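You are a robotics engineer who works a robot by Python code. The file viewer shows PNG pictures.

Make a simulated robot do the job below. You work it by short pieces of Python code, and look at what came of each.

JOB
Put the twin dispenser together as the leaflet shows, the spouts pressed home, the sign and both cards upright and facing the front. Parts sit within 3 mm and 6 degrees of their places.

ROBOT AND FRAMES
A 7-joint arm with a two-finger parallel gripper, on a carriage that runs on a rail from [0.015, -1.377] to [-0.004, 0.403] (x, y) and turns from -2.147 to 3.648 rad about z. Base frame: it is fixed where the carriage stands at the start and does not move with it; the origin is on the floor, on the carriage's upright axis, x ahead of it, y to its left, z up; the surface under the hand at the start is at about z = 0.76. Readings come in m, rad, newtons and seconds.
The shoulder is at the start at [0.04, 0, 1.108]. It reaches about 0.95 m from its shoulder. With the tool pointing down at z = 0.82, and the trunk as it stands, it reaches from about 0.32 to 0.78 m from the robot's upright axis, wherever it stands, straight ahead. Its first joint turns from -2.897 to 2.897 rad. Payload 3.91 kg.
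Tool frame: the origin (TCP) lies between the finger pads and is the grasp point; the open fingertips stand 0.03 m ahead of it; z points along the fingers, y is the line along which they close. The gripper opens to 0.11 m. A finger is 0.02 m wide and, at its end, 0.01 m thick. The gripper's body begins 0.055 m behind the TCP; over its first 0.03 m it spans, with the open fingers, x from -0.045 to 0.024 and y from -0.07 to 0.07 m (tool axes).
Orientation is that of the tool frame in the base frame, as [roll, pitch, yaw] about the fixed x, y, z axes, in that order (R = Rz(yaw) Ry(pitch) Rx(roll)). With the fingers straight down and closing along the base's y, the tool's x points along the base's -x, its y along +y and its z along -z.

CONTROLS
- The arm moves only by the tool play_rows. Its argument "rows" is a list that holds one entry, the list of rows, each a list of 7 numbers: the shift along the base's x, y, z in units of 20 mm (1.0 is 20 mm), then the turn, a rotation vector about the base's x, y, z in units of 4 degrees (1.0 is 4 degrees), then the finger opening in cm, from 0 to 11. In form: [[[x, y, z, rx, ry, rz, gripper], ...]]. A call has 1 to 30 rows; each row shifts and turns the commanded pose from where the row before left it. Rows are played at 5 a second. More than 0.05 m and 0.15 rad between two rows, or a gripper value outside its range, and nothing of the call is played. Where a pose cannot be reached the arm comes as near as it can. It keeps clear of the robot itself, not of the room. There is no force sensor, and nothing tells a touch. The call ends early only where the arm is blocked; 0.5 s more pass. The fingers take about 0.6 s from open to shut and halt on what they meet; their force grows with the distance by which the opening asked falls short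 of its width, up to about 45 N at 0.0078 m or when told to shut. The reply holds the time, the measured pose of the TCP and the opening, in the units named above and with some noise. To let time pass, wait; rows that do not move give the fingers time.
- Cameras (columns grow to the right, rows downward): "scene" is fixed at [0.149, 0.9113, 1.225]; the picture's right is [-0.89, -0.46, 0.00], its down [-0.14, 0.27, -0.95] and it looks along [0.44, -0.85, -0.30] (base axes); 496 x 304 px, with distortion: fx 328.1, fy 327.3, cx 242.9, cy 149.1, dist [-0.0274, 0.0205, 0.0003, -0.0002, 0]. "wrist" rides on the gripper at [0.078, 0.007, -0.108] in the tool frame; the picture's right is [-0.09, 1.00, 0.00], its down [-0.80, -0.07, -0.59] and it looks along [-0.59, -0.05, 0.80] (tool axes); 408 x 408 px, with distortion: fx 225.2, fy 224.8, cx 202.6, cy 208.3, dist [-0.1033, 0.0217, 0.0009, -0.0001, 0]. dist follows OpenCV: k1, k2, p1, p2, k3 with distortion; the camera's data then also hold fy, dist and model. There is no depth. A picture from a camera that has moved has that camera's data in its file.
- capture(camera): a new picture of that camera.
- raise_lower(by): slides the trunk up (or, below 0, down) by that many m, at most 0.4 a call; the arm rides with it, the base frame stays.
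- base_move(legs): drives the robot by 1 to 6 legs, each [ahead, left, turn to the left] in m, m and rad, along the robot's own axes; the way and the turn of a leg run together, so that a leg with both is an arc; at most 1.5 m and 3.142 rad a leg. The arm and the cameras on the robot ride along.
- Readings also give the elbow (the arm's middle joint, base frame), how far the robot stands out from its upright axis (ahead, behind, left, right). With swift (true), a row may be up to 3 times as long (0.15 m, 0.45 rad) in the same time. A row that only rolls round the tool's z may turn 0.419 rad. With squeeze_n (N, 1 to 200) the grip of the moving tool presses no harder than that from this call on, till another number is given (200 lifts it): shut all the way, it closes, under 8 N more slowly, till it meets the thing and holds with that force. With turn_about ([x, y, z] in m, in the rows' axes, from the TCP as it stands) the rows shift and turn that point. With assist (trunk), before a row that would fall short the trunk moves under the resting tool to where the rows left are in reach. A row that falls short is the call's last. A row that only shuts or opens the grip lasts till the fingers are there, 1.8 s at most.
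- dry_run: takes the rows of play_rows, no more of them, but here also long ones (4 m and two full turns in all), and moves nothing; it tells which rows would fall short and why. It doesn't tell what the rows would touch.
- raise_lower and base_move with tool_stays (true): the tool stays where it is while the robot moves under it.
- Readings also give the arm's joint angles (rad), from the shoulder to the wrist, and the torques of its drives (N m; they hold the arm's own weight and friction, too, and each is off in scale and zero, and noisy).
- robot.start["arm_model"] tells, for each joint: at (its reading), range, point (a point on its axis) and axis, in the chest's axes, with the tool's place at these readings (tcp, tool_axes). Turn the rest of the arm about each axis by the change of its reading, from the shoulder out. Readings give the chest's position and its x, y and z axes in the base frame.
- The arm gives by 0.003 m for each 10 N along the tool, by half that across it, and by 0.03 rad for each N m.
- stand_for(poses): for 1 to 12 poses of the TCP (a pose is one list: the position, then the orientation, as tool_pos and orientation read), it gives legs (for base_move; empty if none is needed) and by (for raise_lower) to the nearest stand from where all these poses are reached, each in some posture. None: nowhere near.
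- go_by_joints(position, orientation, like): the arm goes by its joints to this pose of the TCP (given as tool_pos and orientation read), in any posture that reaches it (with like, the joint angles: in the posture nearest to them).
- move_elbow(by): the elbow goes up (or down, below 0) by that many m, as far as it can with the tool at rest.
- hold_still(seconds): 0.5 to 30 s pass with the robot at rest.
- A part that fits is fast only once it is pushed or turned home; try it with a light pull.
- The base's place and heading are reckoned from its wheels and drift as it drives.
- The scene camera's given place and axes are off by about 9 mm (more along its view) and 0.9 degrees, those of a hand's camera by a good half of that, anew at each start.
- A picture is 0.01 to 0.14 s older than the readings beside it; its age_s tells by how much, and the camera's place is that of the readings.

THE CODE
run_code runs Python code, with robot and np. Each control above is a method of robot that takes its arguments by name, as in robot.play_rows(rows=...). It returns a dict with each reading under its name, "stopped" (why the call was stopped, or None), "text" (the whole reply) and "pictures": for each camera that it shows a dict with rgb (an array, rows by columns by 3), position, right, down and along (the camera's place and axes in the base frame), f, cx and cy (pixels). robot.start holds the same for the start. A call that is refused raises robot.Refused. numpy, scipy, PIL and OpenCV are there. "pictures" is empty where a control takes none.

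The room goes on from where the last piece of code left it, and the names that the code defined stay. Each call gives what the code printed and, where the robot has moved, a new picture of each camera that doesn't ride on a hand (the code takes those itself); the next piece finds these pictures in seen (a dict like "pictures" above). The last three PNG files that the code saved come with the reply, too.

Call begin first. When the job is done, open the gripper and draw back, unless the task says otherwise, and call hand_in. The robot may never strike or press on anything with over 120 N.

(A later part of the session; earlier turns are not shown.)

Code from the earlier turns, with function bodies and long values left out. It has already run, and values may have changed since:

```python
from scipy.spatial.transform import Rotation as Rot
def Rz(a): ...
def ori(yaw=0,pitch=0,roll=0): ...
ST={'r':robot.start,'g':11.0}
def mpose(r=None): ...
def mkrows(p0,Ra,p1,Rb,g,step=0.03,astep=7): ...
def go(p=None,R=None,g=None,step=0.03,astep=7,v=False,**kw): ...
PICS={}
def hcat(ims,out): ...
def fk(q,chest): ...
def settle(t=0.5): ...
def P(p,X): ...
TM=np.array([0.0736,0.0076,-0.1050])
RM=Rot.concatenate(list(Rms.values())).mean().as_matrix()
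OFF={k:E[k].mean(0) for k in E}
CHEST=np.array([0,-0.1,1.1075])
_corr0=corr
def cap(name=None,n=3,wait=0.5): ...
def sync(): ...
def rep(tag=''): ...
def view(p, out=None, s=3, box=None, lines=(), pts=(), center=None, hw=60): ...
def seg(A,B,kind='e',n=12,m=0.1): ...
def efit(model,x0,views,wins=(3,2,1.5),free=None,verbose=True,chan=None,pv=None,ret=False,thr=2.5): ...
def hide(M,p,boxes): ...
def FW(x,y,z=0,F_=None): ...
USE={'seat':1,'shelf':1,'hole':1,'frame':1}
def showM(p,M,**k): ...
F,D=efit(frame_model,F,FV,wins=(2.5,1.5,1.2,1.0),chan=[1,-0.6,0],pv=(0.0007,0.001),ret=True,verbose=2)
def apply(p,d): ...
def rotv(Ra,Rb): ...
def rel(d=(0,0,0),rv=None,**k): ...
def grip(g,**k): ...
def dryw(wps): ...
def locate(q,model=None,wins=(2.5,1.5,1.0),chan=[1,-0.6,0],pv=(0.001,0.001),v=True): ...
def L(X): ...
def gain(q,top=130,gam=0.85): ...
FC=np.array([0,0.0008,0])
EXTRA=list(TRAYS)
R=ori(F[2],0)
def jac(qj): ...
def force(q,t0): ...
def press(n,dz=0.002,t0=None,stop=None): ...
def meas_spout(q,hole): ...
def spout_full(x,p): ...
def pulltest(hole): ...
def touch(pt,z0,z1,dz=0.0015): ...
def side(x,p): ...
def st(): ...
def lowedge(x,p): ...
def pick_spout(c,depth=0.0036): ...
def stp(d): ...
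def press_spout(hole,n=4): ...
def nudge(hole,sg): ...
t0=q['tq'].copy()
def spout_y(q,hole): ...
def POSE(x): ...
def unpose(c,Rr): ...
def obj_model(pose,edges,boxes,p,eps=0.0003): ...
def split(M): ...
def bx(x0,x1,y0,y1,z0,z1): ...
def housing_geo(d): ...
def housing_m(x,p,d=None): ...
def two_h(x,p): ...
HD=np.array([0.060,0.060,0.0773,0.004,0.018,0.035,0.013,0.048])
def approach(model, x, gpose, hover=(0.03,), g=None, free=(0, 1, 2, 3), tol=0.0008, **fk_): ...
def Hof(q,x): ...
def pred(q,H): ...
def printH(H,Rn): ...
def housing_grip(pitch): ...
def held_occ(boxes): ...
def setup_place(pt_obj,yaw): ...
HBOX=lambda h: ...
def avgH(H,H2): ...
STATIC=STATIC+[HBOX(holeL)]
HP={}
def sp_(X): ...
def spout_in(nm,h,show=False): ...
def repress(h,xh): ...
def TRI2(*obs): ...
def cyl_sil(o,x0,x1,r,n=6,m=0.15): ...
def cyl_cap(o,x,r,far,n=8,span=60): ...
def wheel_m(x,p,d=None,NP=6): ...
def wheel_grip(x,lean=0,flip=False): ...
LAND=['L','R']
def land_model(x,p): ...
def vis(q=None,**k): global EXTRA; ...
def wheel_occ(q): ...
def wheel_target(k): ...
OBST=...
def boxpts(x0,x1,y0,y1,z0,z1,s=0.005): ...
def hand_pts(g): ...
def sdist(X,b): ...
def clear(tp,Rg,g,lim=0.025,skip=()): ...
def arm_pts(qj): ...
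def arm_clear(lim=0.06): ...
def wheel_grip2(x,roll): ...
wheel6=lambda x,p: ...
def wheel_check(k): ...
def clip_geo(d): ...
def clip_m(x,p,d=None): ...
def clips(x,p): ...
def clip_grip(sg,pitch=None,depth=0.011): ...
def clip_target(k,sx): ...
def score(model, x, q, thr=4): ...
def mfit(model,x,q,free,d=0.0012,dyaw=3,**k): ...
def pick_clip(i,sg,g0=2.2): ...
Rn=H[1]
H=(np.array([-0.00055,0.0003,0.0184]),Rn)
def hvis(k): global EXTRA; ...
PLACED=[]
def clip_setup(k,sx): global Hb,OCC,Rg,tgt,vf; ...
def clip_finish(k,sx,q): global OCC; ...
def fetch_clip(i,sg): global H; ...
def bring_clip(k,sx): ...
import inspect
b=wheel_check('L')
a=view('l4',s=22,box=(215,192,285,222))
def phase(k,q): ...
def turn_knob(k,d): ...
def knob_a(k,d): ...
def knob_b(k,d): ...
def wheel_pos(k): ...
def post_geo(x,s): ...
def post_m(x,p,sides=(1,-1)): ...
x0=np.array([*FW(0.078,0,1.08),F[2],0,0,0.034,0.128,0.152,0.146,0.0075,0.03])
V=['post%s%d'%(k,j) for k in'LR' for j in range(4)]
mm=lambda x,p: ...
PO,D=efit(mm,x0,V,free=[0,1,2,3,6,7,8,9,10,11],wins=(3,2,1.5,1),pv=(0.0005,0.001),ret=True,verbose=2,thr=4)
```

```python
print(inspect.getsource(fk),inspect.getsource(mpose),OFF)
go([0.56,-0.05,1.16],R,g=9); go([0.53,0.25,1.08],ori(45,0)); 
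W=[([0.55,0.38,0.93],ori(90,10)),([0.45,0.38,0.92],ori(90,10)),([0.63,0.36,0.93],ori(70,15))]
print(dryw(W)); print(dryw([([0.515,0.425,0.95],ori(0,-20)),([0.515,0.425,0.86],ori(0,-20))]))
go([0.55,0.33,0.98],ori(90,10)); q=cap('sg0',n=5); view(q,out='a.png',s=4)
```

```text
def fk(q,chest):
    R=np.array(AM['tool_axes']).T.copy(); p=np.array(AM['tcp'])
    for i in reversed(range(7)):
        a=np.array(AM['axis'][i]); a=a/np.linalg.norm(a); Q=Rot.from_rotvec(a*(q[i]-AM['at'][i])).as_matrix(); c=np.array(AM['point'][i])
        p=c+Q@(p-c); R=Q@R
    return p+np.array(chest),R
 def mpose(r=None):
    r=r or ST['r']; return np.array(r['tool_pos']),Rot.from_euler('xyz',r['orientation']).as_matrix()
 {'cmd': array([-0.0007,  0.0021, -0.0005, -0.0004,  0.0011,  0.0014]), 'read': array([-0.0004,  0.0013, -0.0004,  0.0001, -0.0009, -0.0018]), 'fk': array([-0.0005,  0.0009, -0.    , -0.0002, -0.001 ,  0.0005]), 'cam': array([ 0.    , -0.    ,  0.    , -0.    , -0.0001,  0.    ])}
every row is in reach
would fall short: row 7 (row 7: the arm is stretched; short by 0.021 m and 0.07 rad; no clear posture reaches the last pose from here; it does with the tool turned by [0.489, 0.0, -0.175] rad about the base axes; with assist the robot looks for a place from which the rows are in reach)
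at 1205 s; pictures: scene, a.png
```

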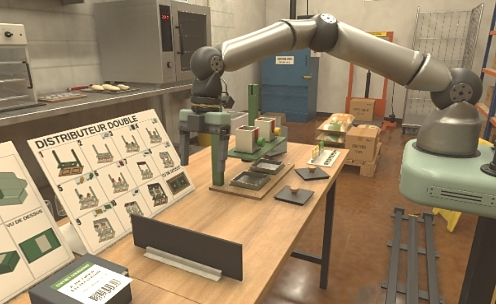

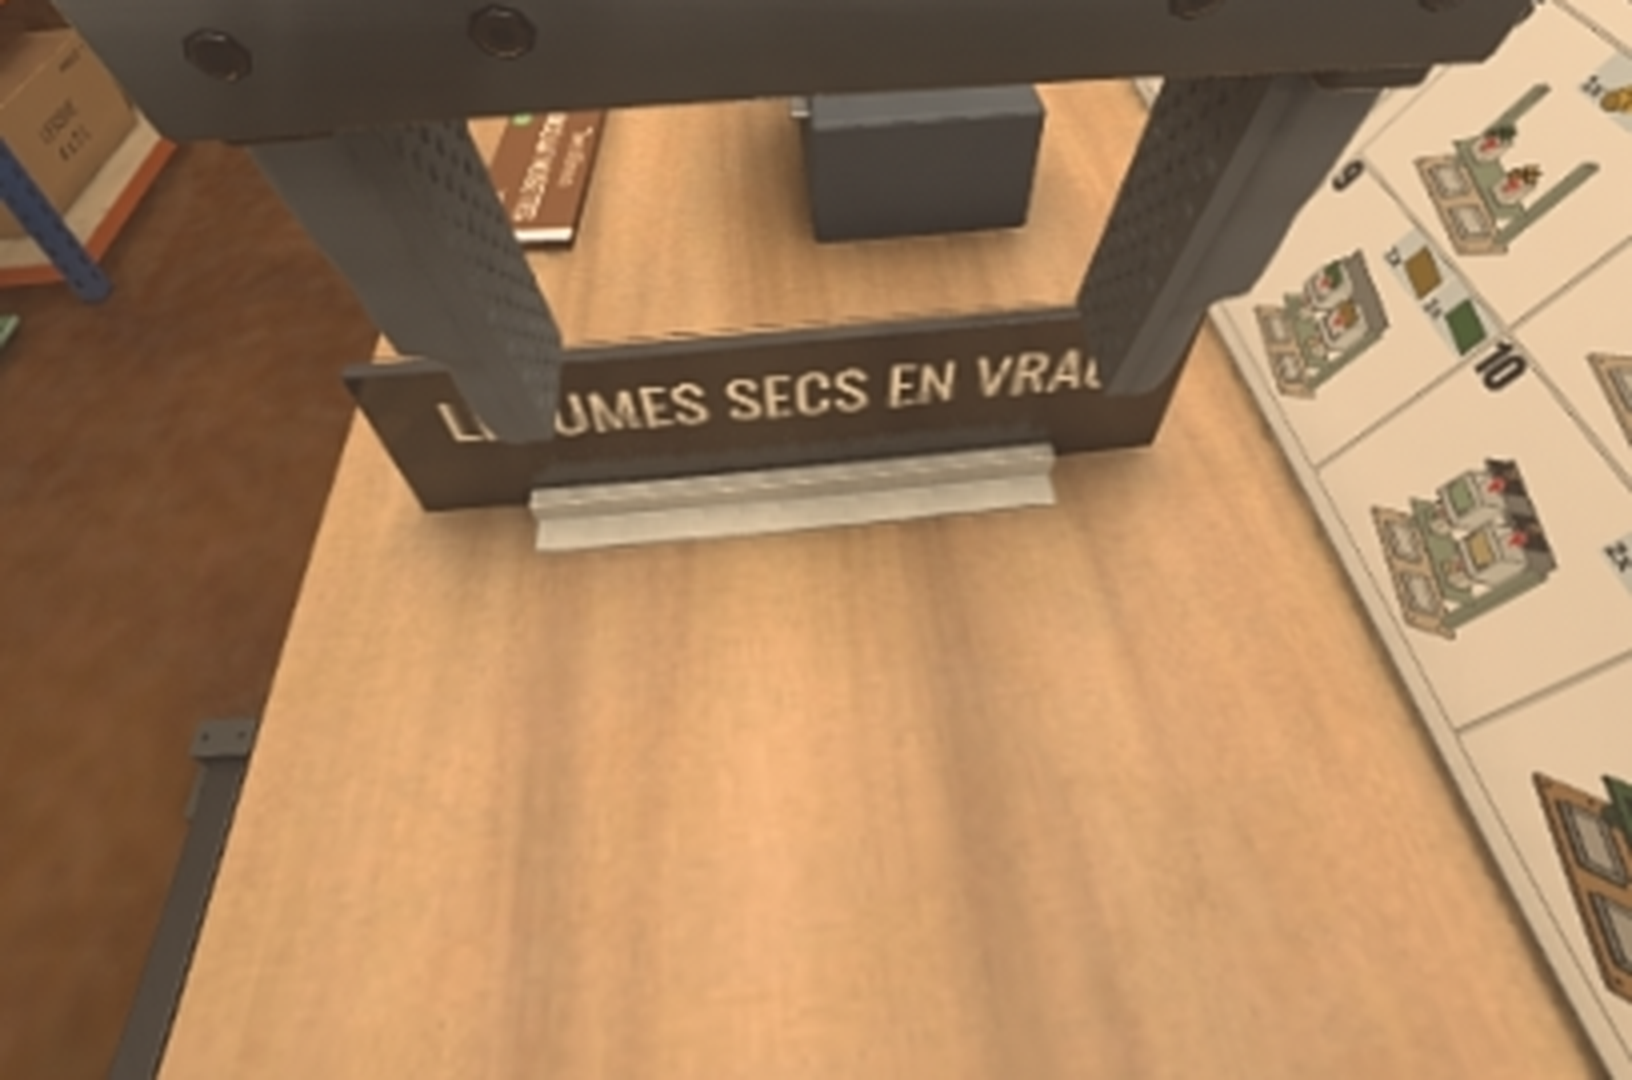

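```python
go([0.52,0.12,1.15],ori(20,0)); go([0.52,0.0,1.15],R)
CHY=0.0; DR=np.zeros(4)
_fk0=fk
def fk(q,chest):
    p,Rr=_fk0(q,np.zeros(3)); Q=Rz(CHY); return Q@p+np.array(chest),Q@Rr
def fuse(q,r):
    ch=CHEST.copy()
    if abs(r['chest position'][2]-CHEST[2])>0.0025: ch[2]=r['chest position'][2]
    o,Rt=_corr0(q); c=(o-Rt@RM.T@TM,Rt@RM.T)
    S={'read':mpose(r),'fk':fk(r['joint angles'],ch),'cam':c}
    wp={'read':.28,'fk':.32,'cam':.40}; wr={'read':.15,'fk':.2,'cam':.65}
    ps={k:S[k][0]-OFF[k][:3] for k in S}
    p=sum(wp[k]*ps[k] for k in S)
    Rr=Rot.concatenate([Rot.from_rotvec(-OFF[k][3:])*Rot.from_matrix(S[k][1]) for k in S]).mean([wr[k] for k in S]).as_matrix()
    q['ps']=ps; Q=Rz(DR[3]); c0=np.array([0.62,-0.09,0.95])
    return Q@(p-c0)+c0+DR[:3],Q@Rr
def rstats(n=12):
    A=[]
    for i in range(n):
        settle(0.5); r=ST['r']; p,Rr=mpose(r); pf,Rf=_fk0(r['joint angles'],np.zeros(3)); ca=np.array(r['chest axes'])
        A.append([*r['chest position'],np.degrees(np.arctan2(ca[0,1],ca[0,0])),*r['robot x, y, heading'],*(p-pf),np.degrees(rotv(Rr,Rf)[2])])
    A=np.array(A); print(np.round(A.mean(0),4)); print(np.round(A.std(0),4)); return A.mean(0)
s0=rstats()
r=robot.base_move(legs=[[0,0.17,0]]); ST['r']=r; print(r['text'])
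s1=rstats()
```

```text
[ 0.0009 -0.0987  1.1075 -0.1375  0.0016 -0.0951 -0.003   0.0022 -0.0995  1.109  -0.0691]
[0.     0.     0.     0.     0.     0.     0.     0.0001 0.     0.0002 0.0078]
clock: 1216.6
tool_pos: [0.5197, 0.1678, 1.1535]
orientation: [-3.139, -0.003, -3.128]
grip_width: 0.0902
joint angles: [0.553, 0.447, 1.007, 1.676, -0.396, 1.243, 0.527]
joint torques: [1.56, -14.32, 2.86, -9.01, 0.17, 0.03, -0.07]
elbow: [0.2119, -0.001, 1.4397]
trunk travel left (down, up): [-0.553, 0.037]
robot x, y, heading: [-0.0006, 0.0629, -0.0]
stands out: [0.574, 0.209, 0.546, 1.656]
chest position: [-0.0004, 0.0685, 1.1087]
chest axes: [[1.0, -0.0006, 0.0], [0.0006, 1.0, -0.0001], [0.0, 0.0001, 1.0]]
[-0.      0.0692  1.1092 -0.0344 -0.004   0.068  -0.002  -0.0003  0.0679  1.108  -0.0151]
[0.0001 0.0001 0.0002 0.     0.     0.     0.     0.     0.     0.     0.    ]
at 1223 s; pictures: scene
```

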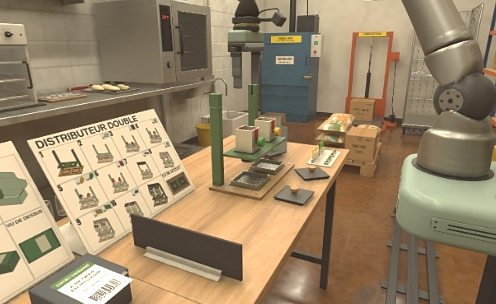

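```python
def rebase_views(ch,views):
    global CHEST,CHY
    CHEST=np.array(ch); CHY=0.0; sync(); qs=[]
    for p,Rg in views:
        go(p,Rg); q=cap(n=3); q['r']=ST['r']; qs.append(q)
    return qs
def rebase_fit(qs):
    global CHEST,CHY
    ys=[];ds=[]
    for q in qs:
        r=q['r']; o,Rt=_corr0(q); c=(o-Rt@RM.T@TM,Rt@RM.T); rd=mpose(r); pf,Rf=_fk0(r['joint angles'],np.zeros(3)); ca=np.array(r['chest axes'])
        o_=lambda k,R_:Rot.from_rotvec(-OFF[k][3:]).as_matrix()@R_
        ys.append([np.degrees(rotv(o_('cam',c[1]),o_('fk',Rf))[2]),np.degrees(rotv(o_('read',rd[1]),o_('fk',Rf))[2]),np.degrees(np.arctan2(ca[0,1],ca[0,0]))])
        ds.append((0.6*(c[0]-OFF['cam'][:3])+0.4*(rd[0]-OFF['read'][:3])+OFF['fk'][:3],pf))
    print('yaw',np.round(np.mean(ys,0),3),np.round(np.std(ys,0),3)); y=np.mean(ys,0)@[0.6,0.2,0.2]; CHY=y if abs(y)>0.06 else 0.0
    d=np.array([a-Rz(CHY)@b for a,b in ds]); print('chest',d.mean(0),d.std(0)); CHEST=d.mean(0)
    for q in qs: refuse(q)
def refuse(q):
    q['tp'],q['tR']=fuse(q,q['r']); q['o']=q['tp']+q['tR']@TM; q['R']=q['tR']@RM; q.pop('mask',None)
views=[([0.56,-0.02,1.15],R),(FW(0.048,0.14,1.13),R),(FW(0.078,0.14,1.13),ori(60,0)),(FW(0.03,0.07,1.14),R),(FW(0.048,-0.14,1.13),R),(FW(0.078,-0.14,1.13),ori(-60,0)),(FW(0.0,-0.075,1.12),R),(FW(0.0,-0.075,1.03),R),(FW(0,0.075,1.03),R),(FW(-0.02,0.0,1.06),R)]
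qs=rebase_views([-0.0003,0.0685,1.1075],views); rebase_fit(qs)
def full_m(x,p):
    global EXTRA
    EXTRA=STATIC; p.pop('_hm',None); return land_model(F,p)+post_m(PO,p)
im=[]
for q in qs:
    M=full_m(F,q); r=locate(q,model=lambda x,p:M,wins=(6,4,2.5,1.5,1),chan=None,pv=(0.003,0.001),v=False); print(np.round(q['tp'],3),np.round((r['tp']-q['tp'])*1000,2),np.round(np.degrees(rotv(r['tR'],q['tR'])),2)); im.append(showM(r,M,s=2))
hcat([im[1],im[7]],'a.png')
```

```text
yaw [ 0.069  0.072 -0.036] [0.065 0.055 0.003]
chest [-0.001   0.0673  1.1086] [0.0006 0.0006 0.001 ]
[ 0.56 -0.02  1.15] [ 0.28  1.04 -0.57] [ 0.05 -0.01 -0.03]
[0.657 0.049 1.131] [-0.72  0.36 -0.7 ] [ 0.04 -0.01 -0.04]
[0.688 0.048 1.131] [-0.68  0.9  -0.47] [ 0.06 -0.01 -0.02]
[ 0.642 -0.024  1.142] [-0.38  1.14 -0.8 ] [ 0.07  0.03 -0.03]
[ 0.661 -0.233  1.131] [-0.28  0.17 -0.44] [ 0.1  -0.01 -0.12]
[ 0.683 -0.232  1.13 ] [-0.6   1.25  0.97] [ 0.09 -0.08 -0.09]
[ 0.604 -0.168  1.119] [0.59 0.55 0.74] [-0.01 -0.03 -0.04]
[ 0.604 -0.168  1.029] [-0.2   0.76  0.71] [-0.01  0.   -0.01]
[ 0.601 -0.019  1.029] [-0.65 -0.24  0.06] [ 0.02 -0.03 -0.04]
[ 0.581 -0.093  1.061] [-0.27  0.38 -0.51] [-0.   -0.03 -0.02]
at 1247 s; pictures: scene, a.png
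```

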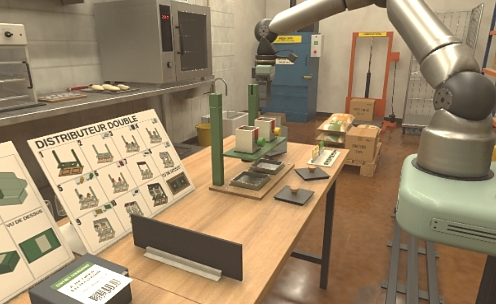

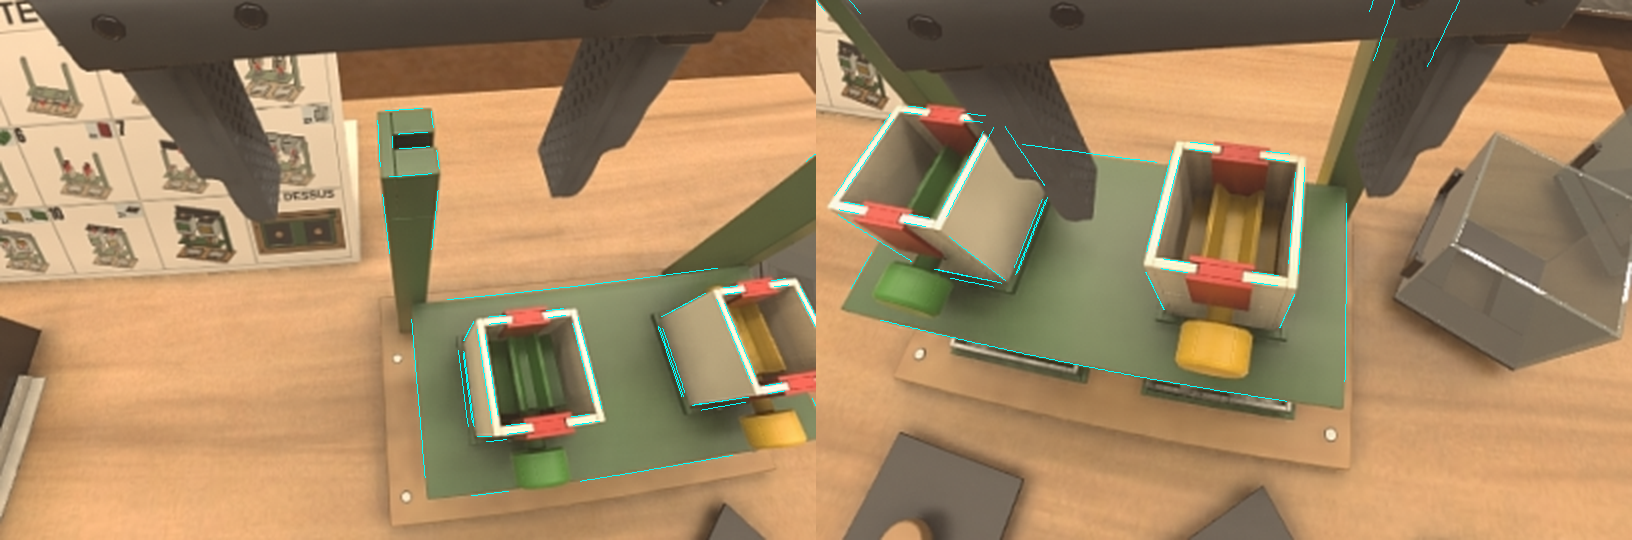

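```python
DR[:]=[-0.0003,0.0006,0,-0.05]
print(qs[5]['q'],np.round(np.degrees(rotv(qs[5]['tR'],ori(-60,0))),1)); print(qs[5]['r']['text'])
sync()
def play(rows,**kw):
    for i in range(0,len(rows),30):
        r=robot.play_rows(rows=[rows[i:i+30]],**kw); ST['r']=r
        if r['stopped'] or 'short' in r['text']:
            print('STOPPED',r['stopped']); print(r['text']); sync(); raise RuntimeError('stopped')
    return r
def go(p=None,R=None,g=None,step=0.03,astep=7,v=False,**kw):
    p=ST['p'] if p is None else np.array(p,float); R=ST['R'] if R is None else R
    if g is not None: ST['g']=g
    rows=mkrows(ST['p'],ST['R'],p,R,ST['g'],step,astep)
    r=play(rows,**kw); ST['p']=p.copy(); ST['R']=R.copy()
    pm,Rm=mpose(r); e=np.linalg.norm(pm-p); er=np.degrees(np.linalg.norm(rotv(Rm,R)))
    if e>0.008 or er>2.5: print('OFF AIM',np.round((pm-p)*1000,1),round(er,1))
    if v: rep()
    return r
go([0.58,-0.05,1.15],R)
Rp=ori(-90+F[2],-20); print(dryw([([0.6,-0.05,1.24],ori(-45,-20)),([0.69,-0.05,1.2],Rp),([0.69,-0.05,1.11],Rp)]))
print(dryw([([0.53,0.3,1.1],ori(0,-20)),([0.515,0.425,0.95],ori(0,-20)),([0.515,0.425,0.85],ori(0,-20))]))
```

```text
[0.49, 1.175, 0.559, 0.204, -0.522, 1.785, 0.433] [-0.1 -0.4 13.5]
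clock: 1239.1
tool_pos: [0.6823, -0.2314, 1.1292]
orientation: [3.137, 0.005, 2.33]
grip_width: 0.0902
joint angles: [0.49, 1.175, 0.559, 0.204, -0.522, 1.785, 0.433]
joint torques: [1.31, -28.81, 0.29, -8.09, 0.22, 0.05, -0.09]
elbow: [0.3678, -0.0872, 1.2246]
trunk travel left (down, up): [-0.553, 0.037]
robot x, y, heading: [-0.004, 0.068, -0.002]
stands out: [0.74, 0.209, 0.546, 1.657]
chest position: [0.0007, 0.0673, 1.1071]
chest axes: [[1.0, -0.0006, 0.0], [0.0006, 1.0, 0.0], [0.0, 0.0, 1.0]]
every row is in reach
every row is in reach
at 1248 s; pictures: scene
```

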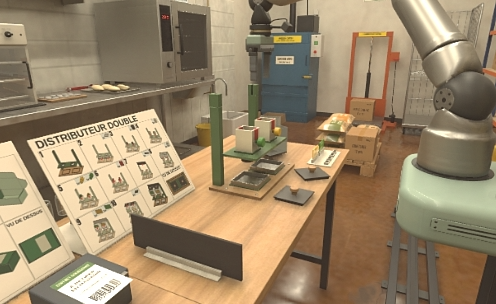

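```python
OBST['sign']=([0.555,0.425,0.805],0,[0.148,0.006,0.046])
go([0.53,0.2,1.12],ori(45,0),g=11)
for n,p,Rg in [('sg1',[0.55,0.40,0.96],ori(90,10)),('sg2',[0.43,0.39,0.90],ori(90,10)),('sg3',[0.66,0.39,0.91],ori(90,10)),('sg4',[0.66,0.425,0.92],ori(0,0)),('sg5',[0.55,0.425,0.92],ori(0,0)),('sg6',[0.50,0.425,0.91],ori(0,-20))]:
    c=clear(np.array(p),Rg,0.11,0.015); print(n,c)
    if c: continue
    go(p,Rg); cap(n,n=5)
hcat([view(n,s=2) for n in('sg1','sg2')],'a.png'); hcat([view(n,s=2) for n in('sg3','sg4') if n in PICS],'b.png'); hcat([view(n,s=2) for n in('sg5','sg6')],'c.png')
```

```text
sg1 []
sg2 []
sg3 [(12, 'fing', 'leaflet')]
sg4 []
sg5 []
sg6 []
at 1263 s; pictures: scene, a.png, b.png, c.png
```

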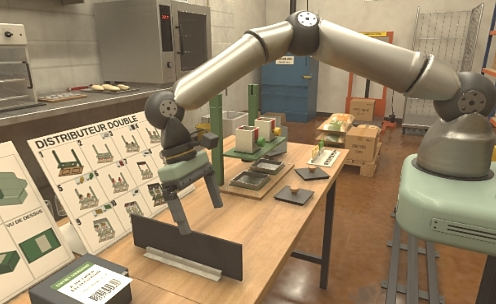

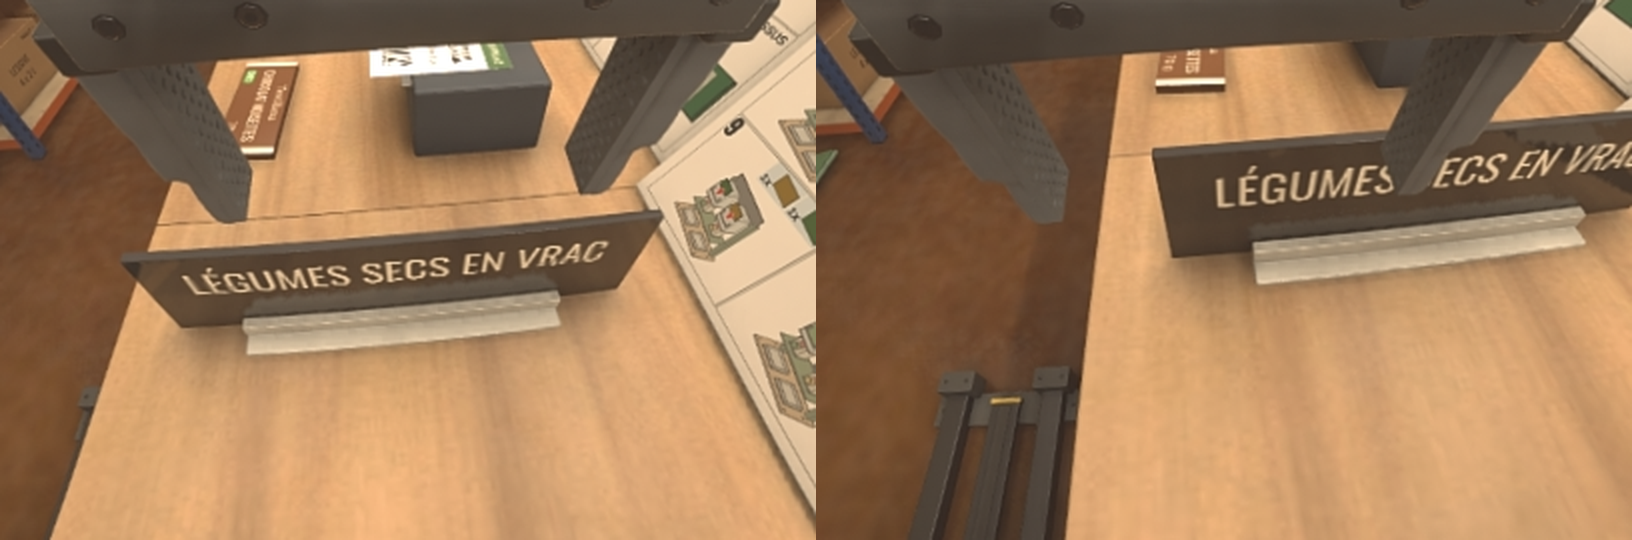

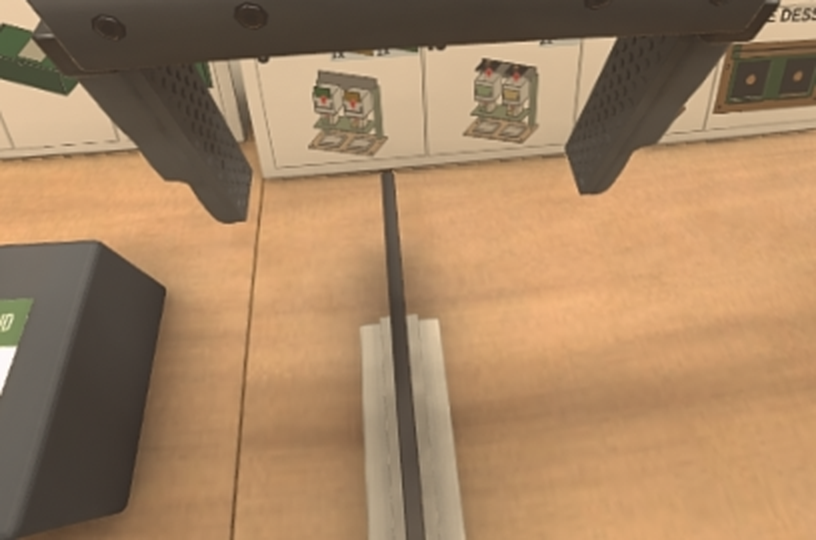

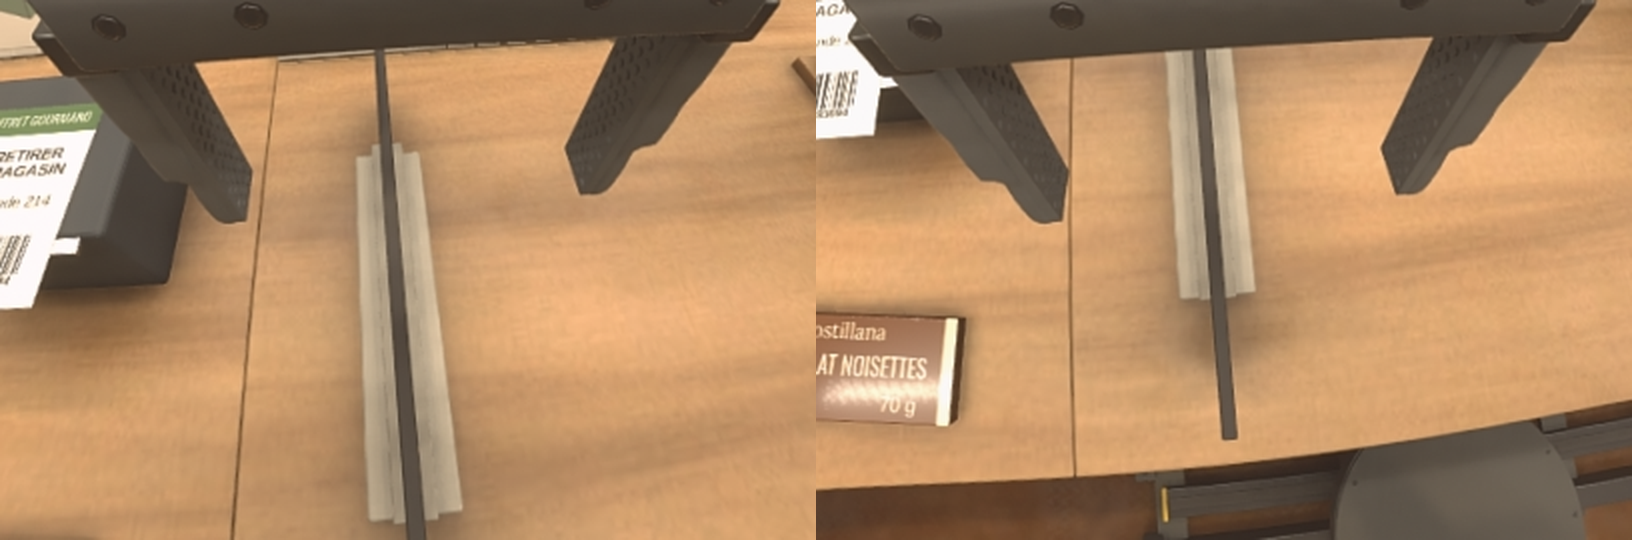

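```python
def box_sil(pose,h,cen,p,ns=(30,3,10),allv=False):
    # silhouette edges of a box with half sizes h centred at cen (object frame)
    c,Rr=POSE(pose); o=(p['o']-c)@Rr-np.array(cen); out=[]; h=np.array(h)
    o0=o
    if '_sil' in p: o0=p['_sil']
    for a in range(3):
        b,d=[(1,2),(0,2),(0,1)][a]
        for sb in(1,-1):
            for sd in(1,-1):
                vb=sb*o0[b]>h[b]; vd=sd*o0[d]>h[d]
                A=np.zeros(3); A[b]=sb*h[b]; A[d]=sd*h[d]; B=A.copy(); A[a]=-h[a]; B[a]=h[a]
                X,T,k=seg(A+cen,B+cen,n=ns[a],m=0.3 if h[a]<0.005 else (0.03 if h[a]>0.1 else 0.08))
                out.append((X@Rr.T+c,T@Rr.T,'e' if (vb!=vd or (allv and vb and vd)) else 'x'))
    return out
SD=np.array([0.29,0.006,0.085])
def sign_m(x,p,d=None):
    d=SD if d is None else d
    return box_sil(x[:6],np.array(d)/2,np.array([0,0,-d[2]/2]),p)
railb=[([0.555,0.425,0.772],0,[0.105,0.02,0.014])]
sm=lambda x,p:hide(sign_m(x,p,x[6:9]),p,railb)
print(TRI2(('sg1',122,255,2),('sg2',1153-816,148,2),('sg6',1222-816,439,2)),TRI2(('sg1',660,212,2),('sg4',393,172,2)),TRI2(('sg1',182,327,2),('sg2',1172-816,257,2)))
```

```text
(array([0.4006, 0.4341, 0.849 ]), array([0.9, 0.4, 1.2])) (array([0.687 , 0.4331, 0.8535]), array([1. , 1.1])) (array([0.4003, 0.4305, 0.7635]), array([0.1, 0.1]))
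at 1263 s; pictures: none, as the robot has not moved
```

```python
railb=[([0.545,0.433,0.772],0,[0.105,0.02,0.014])]
V=['sg1','sg2','sg4','sg5','sg6']
x0=[0.545,0.4335,0.852,0,0,0,0.29,0.006,0.089]
SX,D=efit(sm,x0,V,free=[0,1,2,3,5,6,7,8],wins=(4,3,2,1.5,1),pv=(0.0005,0.001),ret=True,verbose=2,thr=5); print(np.round(D*1000,2))
hcat([showM(apply(PICS[v],d),sm(SX,PICS[v]),s=2) for v,d in zip(V[:2],D[:2])],'a.png'); hcat([showM(apply(PICS[v],d),sm(SX,PICS[v]),s=4,box=(140,0,270,270)) for v,d in zip(V[2:],D[2:])],'b.png')
```

```text
fit [0.5455 0.4337 0.8488 0.69   0.     0.5584 0.2902 0.006  0.0851] n 202 med px 0.07 sd*1e3 [  0.37   0.3    0.69  41.53 273.86   0.9    0.07   0.85]
[[ 0.2  -0.07  0.06  0.06 -0.34  0.03]
 [ 0.32 -0.06 -0.03 -0.14  0.   -0.3 ]
 [-0.19 -0.14 -0.14 -0.1   0.18  0.19]
 [-0.    0.08  0.02  0.05 -0.01  0.02]
 [-0.33  0.2   0.09  0.15  0.28 -0.14]]
at 1263 s; pictures: a.png, b.png
```

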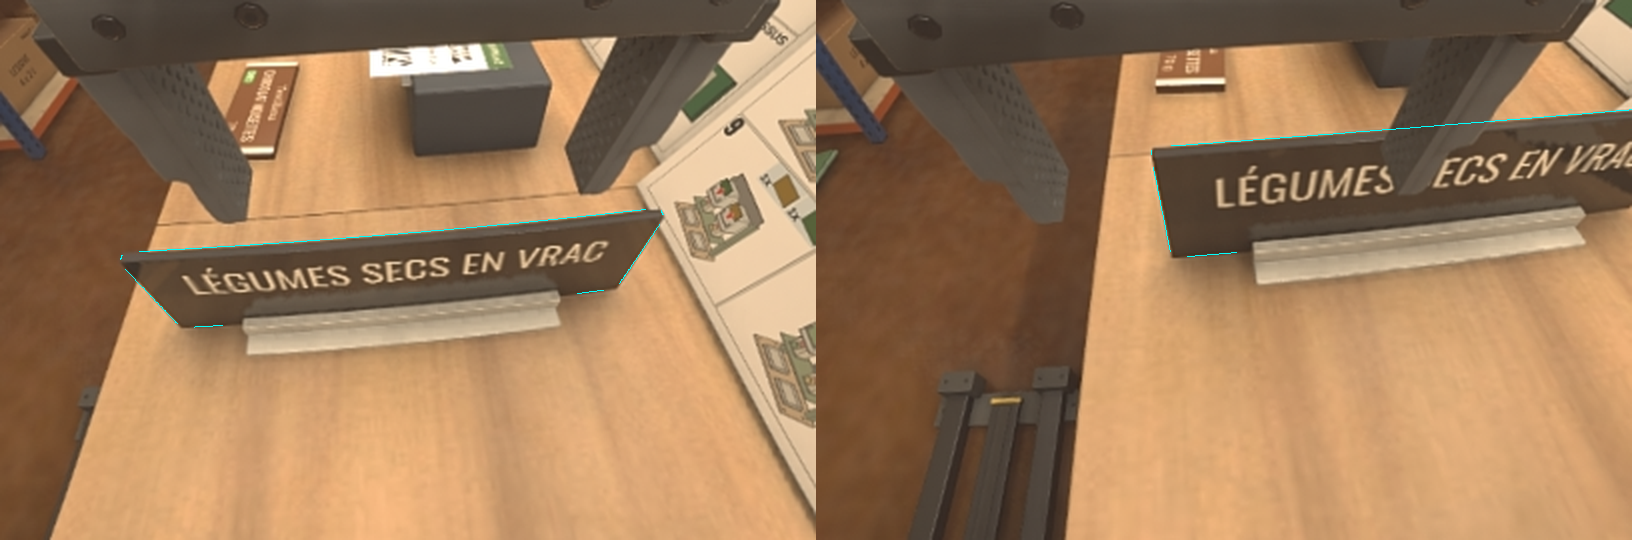

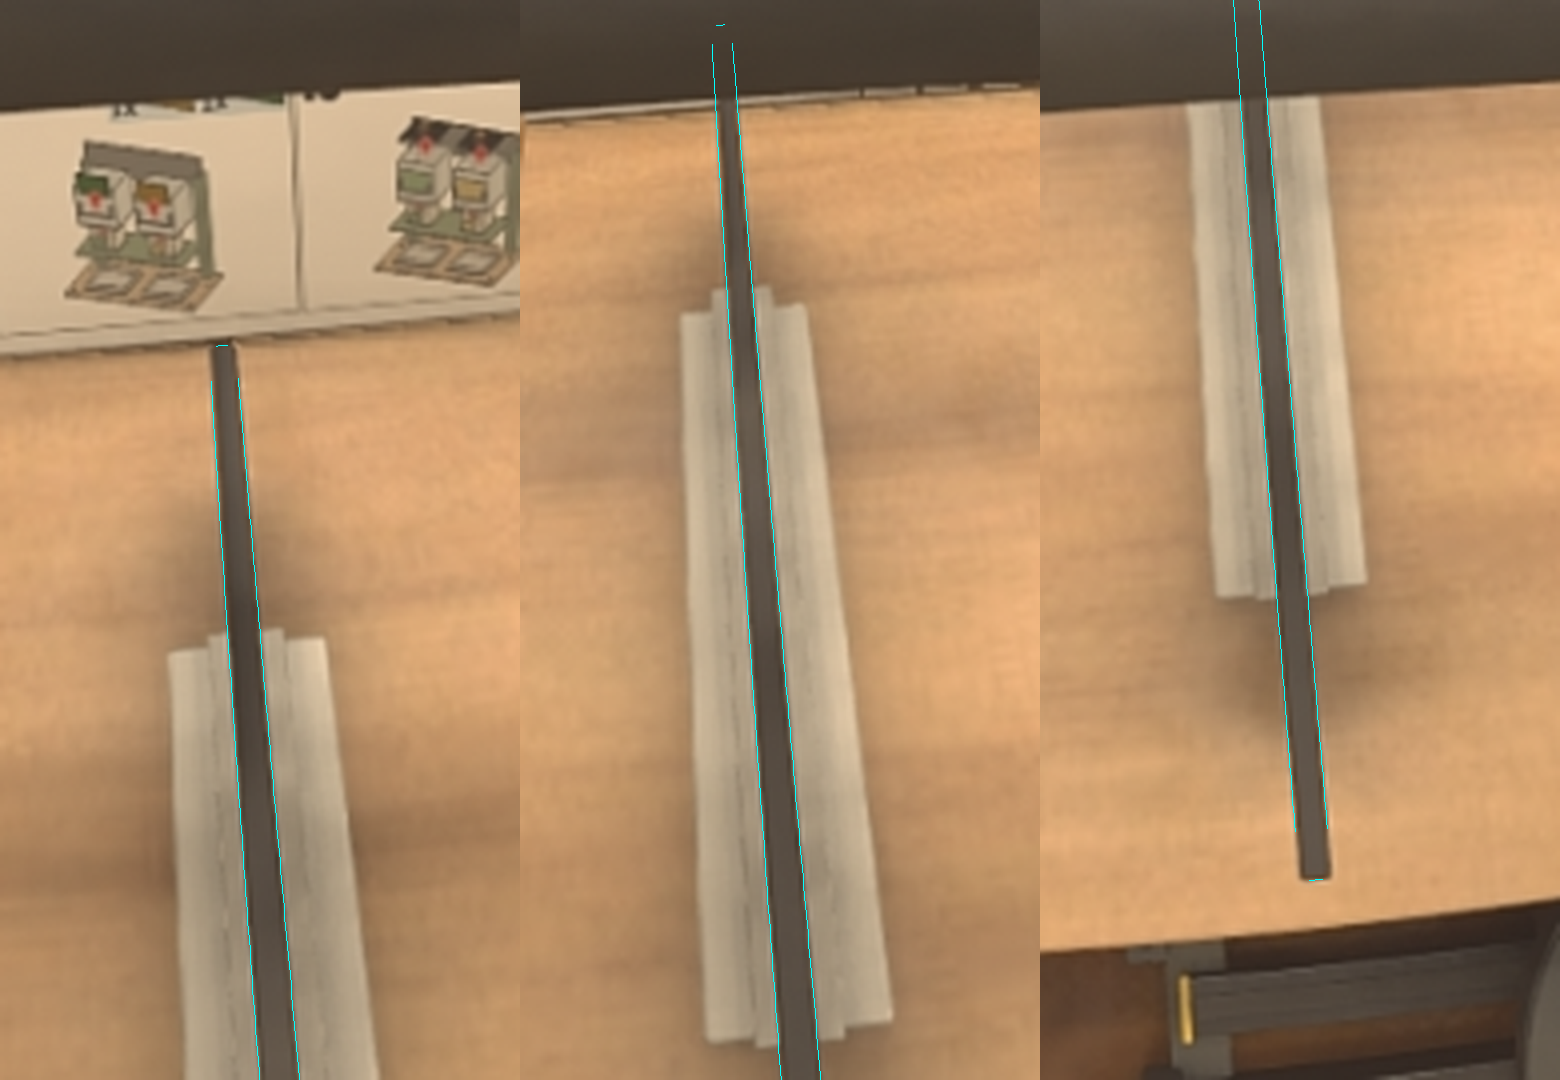

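```python
SD=np.array([0.290,0.006,0.085]); SP=-25
def sign_grip(x):
    c,Rr=POSE([*x[:4],0,0]); Rg=ori(x[3],SP); return c+Rr@[-0.042,0,-0.005]-Rg@FC,Rg
x=SX[:6].copy(); tp,Rg=sign_grip(x); print(dryw([(tp+[0,0,0.06],Rg),(tp,Rg)]))
go(tp+[0,0,0.06],Rg,g=2.5); sync(); go(tp+[0,0,0.036],Rg,step=0.012)
sm6=lambda x,p:hide(sign_m(x,p),p,railb)
for h in(0.036,0,0,0,0):
    q=cap(); x=efit(sm6,x,[q],free=[0,1,3],wins=(3,2,1.5),thr=5,verbose=False); tp,Rg=sign_grip(x); e=tp+[0,0,h]-q['tp']; er=rotv(Rg,q['tR'])
    print(np.round(x[:4],4),'e',np.round(e*1000,1),np.round(np.degrees(er),2)); assert np.linalg.norm(x[:2]-SX[:2])<0.004
    if h==0 and np.linalg.norm(e)<0.0009 and abs(er[2])<0.004: break
    rel(e*(1 if np.linalg.norm(e)>0.003 else 0.7),er*(0.8 if np.linalg.norm(er)>0.003 else 0),step=0.008)
else: q=cap(); x=efit(sm6,x,[q],free=[0,1,3],wins=(3,2,1.5),thr=5,verbose=False)
H=Hof(q,[*x[:5],0]); Rn=ori(0,SP).T; printH(H,Rn); a=showM(q,sm6(x,q),s=4,box=(140,0,270,270))
print('grip',grip(0,squeeze_n=45)); q=cap(n=5); print(q['g']); x=efit(sm6,x,[q],free=[0,1,3],wins=(2,1.5),thr=5); H=Hof(q,[*x[:5],0]); printH(H,Rn)
b=showM(q,sm6(x,q),s=4,box=(140,0,270,270)); t0=q['tq']
rel([0,0,0.01],step=0.005); rel([0,0,0.03],step=0.01); q=cap(n=5); print(q['g'],force(q,t0)); c=showM(q,sign_m(pred(q,H),q),s=4,box=(140,0,270,270)); hcat([a,b,c],'a.png')
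```

```text
every row is in reach
[0.5458 0.4337 0.8488 0.8581] e [ 1.  -2.1  0.7] [ 0.21  0.17 -0.09]
[0.5463 0.434  0.8488 1.0305] e [  0.8  -0.8 -35.8] [0.2  0.16 0.09]
[0.5623 0.4342 0.8488 0.7865] e [15.3  1.3 -1. ] [-0.31 -0.06 -0.16]
Traceback (most recent call last):
  File "code135", line 9, in <module>
    print(np.round(x[:4],4),'e',np.round(e*1000,1),np.round(np.degrees(er),2)); assert np.linalg.norm(x[:2]-SX[:2])<0.004
                                                                                       ^^^^^^^^^^^^^^^^^^^^^^^^^^^^^^^^^^
AssertionError
at 1270 s; pictures: scene
```

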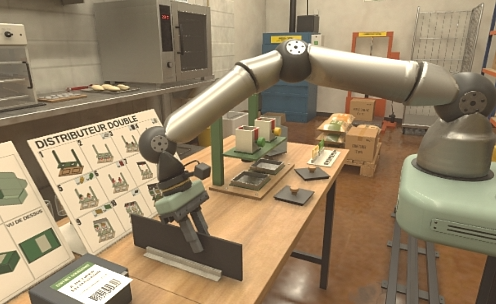

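```python
x=SX[:6].copy(); q=cap(n=5); showM(q,sm6(x,q),s=4,out='a.png'); print(P(q,[POSE(x)[0]+POSE(x)[1]@[-0.145,0,0]]))
```

```text
[[187.2233   0.8732]]
at 1270 s; pictures: scene, a.png
```

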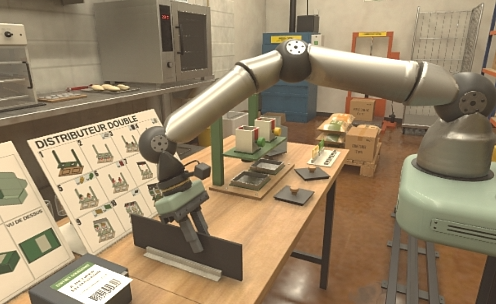

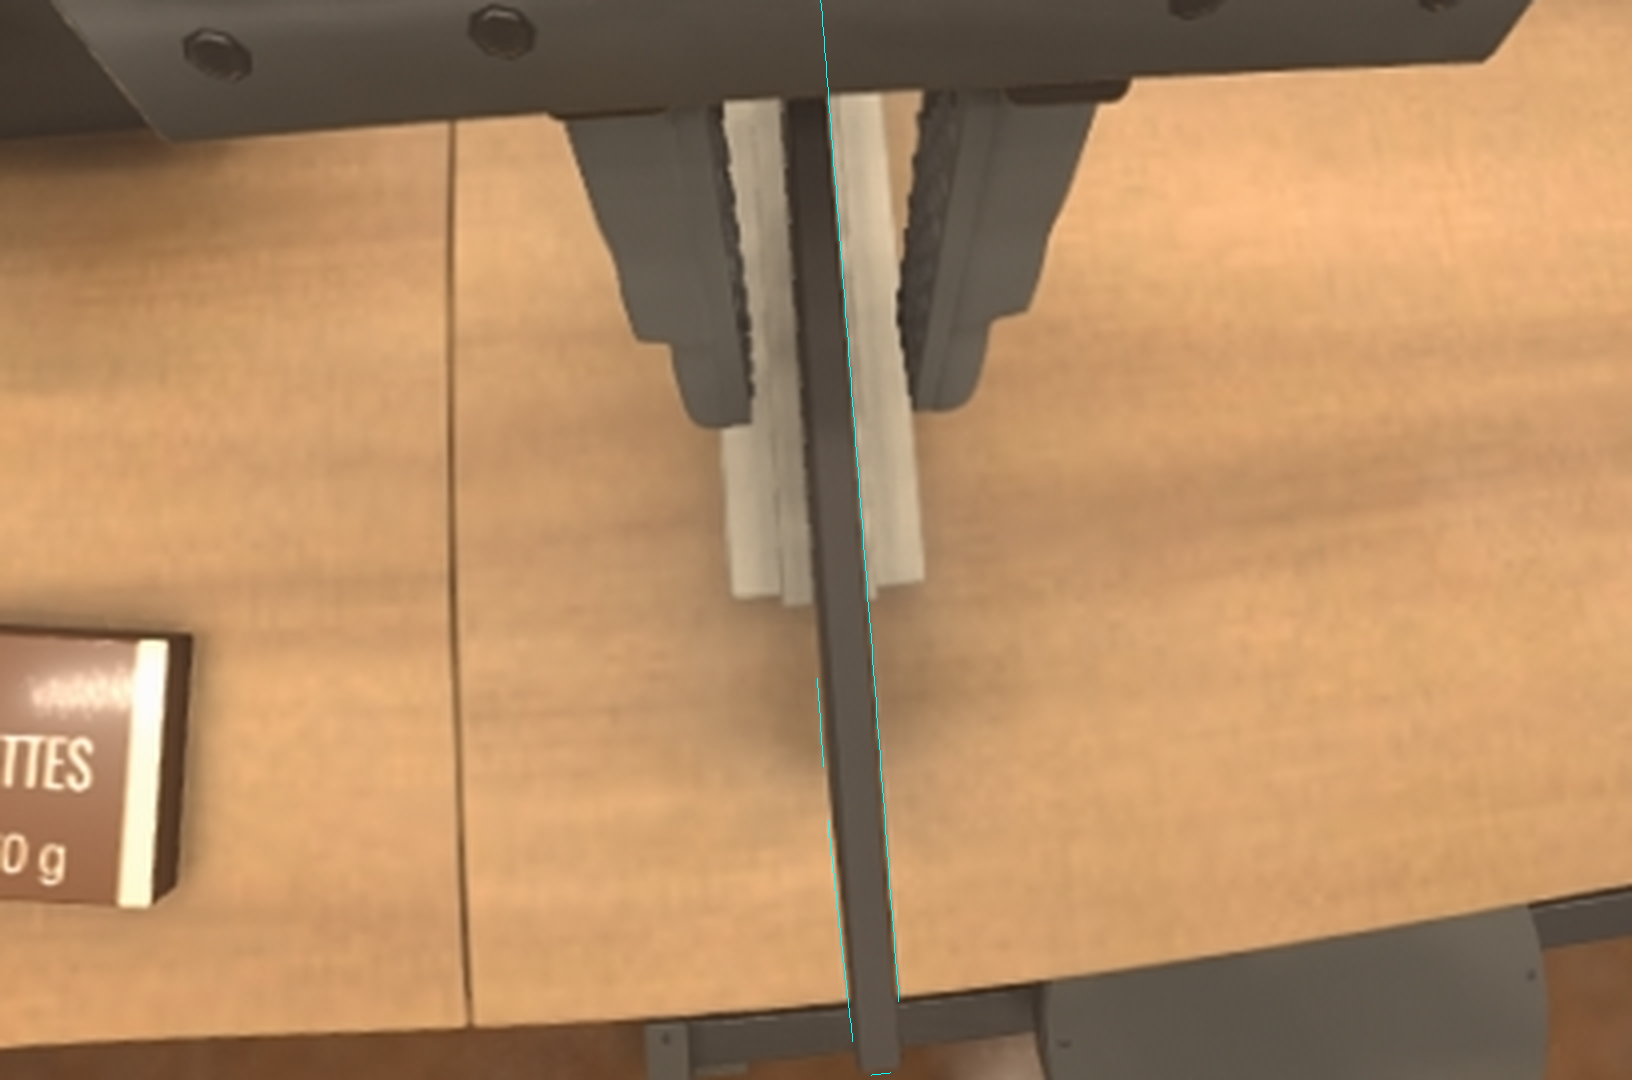

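```python
def sign_grip(x):
    c,Rr=POSE([*x[:4],0,0]); Rg=ori(x[3],SP); return c+Rr@[-0.047,0,-0.005]-Rg@FC,Rg
x=SX[:6].copy(); x[0]=0.5458
for i in range(5):
    q=cap(); x=efit(sm6,x,[q],free=[1,3],wins=(2,1.5),thr=5,verbose=False); tp,Rg=sign_grip(x); e=tp-q['tp']; er=rotv(Rg,q['tR'])
    print(np.round(x[:4],4),'e',np.round(e*1000,1),np.round(np.degrees(er),2)); assert np.linalg.norm(x[:2]-SX[:2])<0.004
    if (np.linalg.norm(e)<0.0012 and abs(e[1])<0.0005 and abs(er[2])<0.004) or i==4: break
    rel(e*(1 if np.linalg.norm(e)>0.003 else 0.7),er*(0.8 if np.linalg.norm(er)>0.003 else 0),step=0.008)
H0=Hof(q,[*x[:5],0]); Rn=ori(0,SP).T; printH(H0,Rn); a=showM(q,sm6(x,q),s=4,box=(140,0,270,270))
print('grip',grip(0,squeeze_n=45)); q=cap(n=5); print(q['g']); x=efit(sm6,x,[q],free=[1,3],wins=(2,1.5),thr=5); H=Hof(q,[*x[:5],0]); printH(H,Rn)
b=showM(q,sm6(x,q),s=4,box=(140,0,270,270)); t0=q['tq']; PICS['sgrip']=q
rel([0,0,0.01],step=0.005); rel([0,0,0.03],step=0.01); q=cap('slift',n=5); print(q['g'],force(q,t0)); c=showM(q,sign_m(pred(q,H),q),s=4,box=(140,0,270,270)); hcat([a,b,c],'a.png')
```

```text
[0.5458 0.4343 0.8488 1.0745] e [-6.1  1.  -1.1] [-0.31 -0.06  0.13]
[0.5458 0.4341 0.8488 1.0243] e [0.  0.4 0.8] [-0.27 -0.06  0.11]
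H [-40.13   1.28 -25.18] rot [ 0.29 -0.06  0.01]
grip 0.0054
0.0054
fit [0.5458 0.4343 0.8488 1.3903 0.     0.5584] n 23 med px 0.49 
H [-40.77   1.47 -25.02] rot [ 0.18  0.07 -0.51]
0.0054 [-1.2186 -2.1871  0.7194]
at 1276 s; pictures: scene, a.png
```

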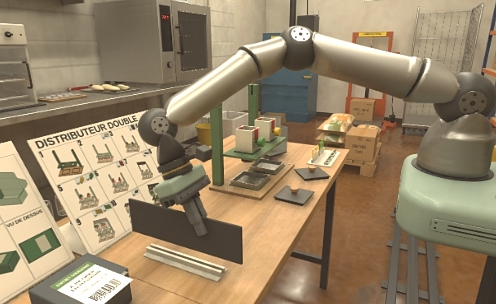

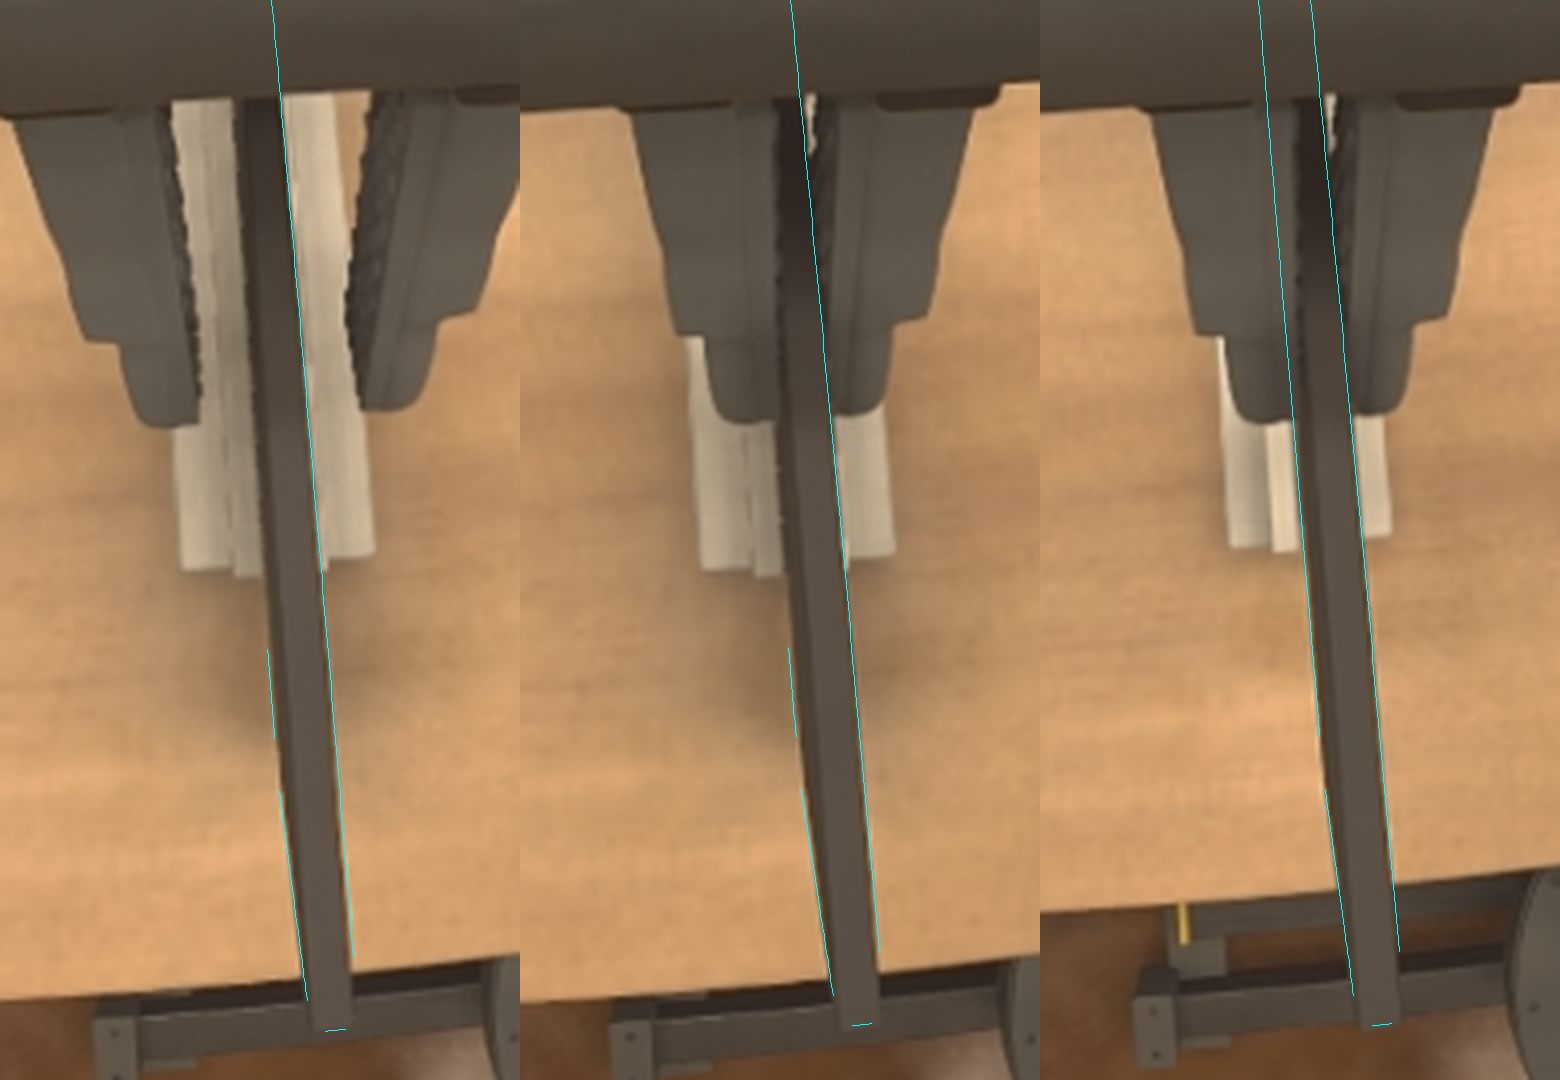

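```python
del OBST['sign']
go(ST['p']+[0,0,0.06]); go([0.55,0.31,0.97]); q=cap('shand',n=10)
Hn=(np.array([H[0][0],0.0007,H[0][2]]),Rn)
smt=lambda x,p:sign_m(x,p,[0.29,x[6],0.085])
for free in([1],[1,6],[1,3,6],[1,3,5,6],[0,1,3,5,6]):
    x=efit(smt,[*pred(q,Hn),0.006],[q],free=free,wins=(2,1.5,1),thr=5,verbose=2); printH(Hof(q,x[:6]),Rn)
a=showM(q,smt(x,q),s=8,box=(160,0,240,180)); b=view(q,s=8,box=(160,0,240,180)); hcat([a,b],'a.png')
```

```text
fit [ 0.5965  0.3125  0.9749  0.8858 -0.17   -0.2004  0.006 ] n 22 med px 0.1 sd*1e3 [0.06]
H [-40.77   0.42 -25.02] rot [-0.  0. -0.]
fit [ 0.5965  0.3125  0.9749  0.8858 -0.17   -0.2004  0.0058] n 22 med px 0.09 sd*1e3 [0.06 0.12]
H [-40.77   0.43 -25.02] rot [-0.  0. -0.]
fit [ 0.5965  0.3126  0.9749  0.9379 -0.17   -0.2004  0.0059] n 22 med px 0.09 sd*1e3 [  0.37 173.21   0.14]
H [-40.77   0.54 -25.02] rot [ 0.02 -0.   -0.05]
fit [ 0.5965  0.3127  0.9749  0.9693 -0.17   -0.29    0.006 ] n 22 med px 0.07 sd*1e3 [  0.46 191.24 209.14   0.28]
H [-40.77   0.65 -25.02] rot [ 0.12 -0.   -0.04]
fit [ 0.5957  0.3126  0.9749  0.9183 -0.17   -0.2506  0.0059] n 26 med px 0.08 sd*1e3 [  0.13   0.41 168.06 209.21   0.28]
H [-40.09   0.52 -24.71] rot [ 0.06 -0.   -0.01]
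at 1279 s; pictures: scene, a.png
```

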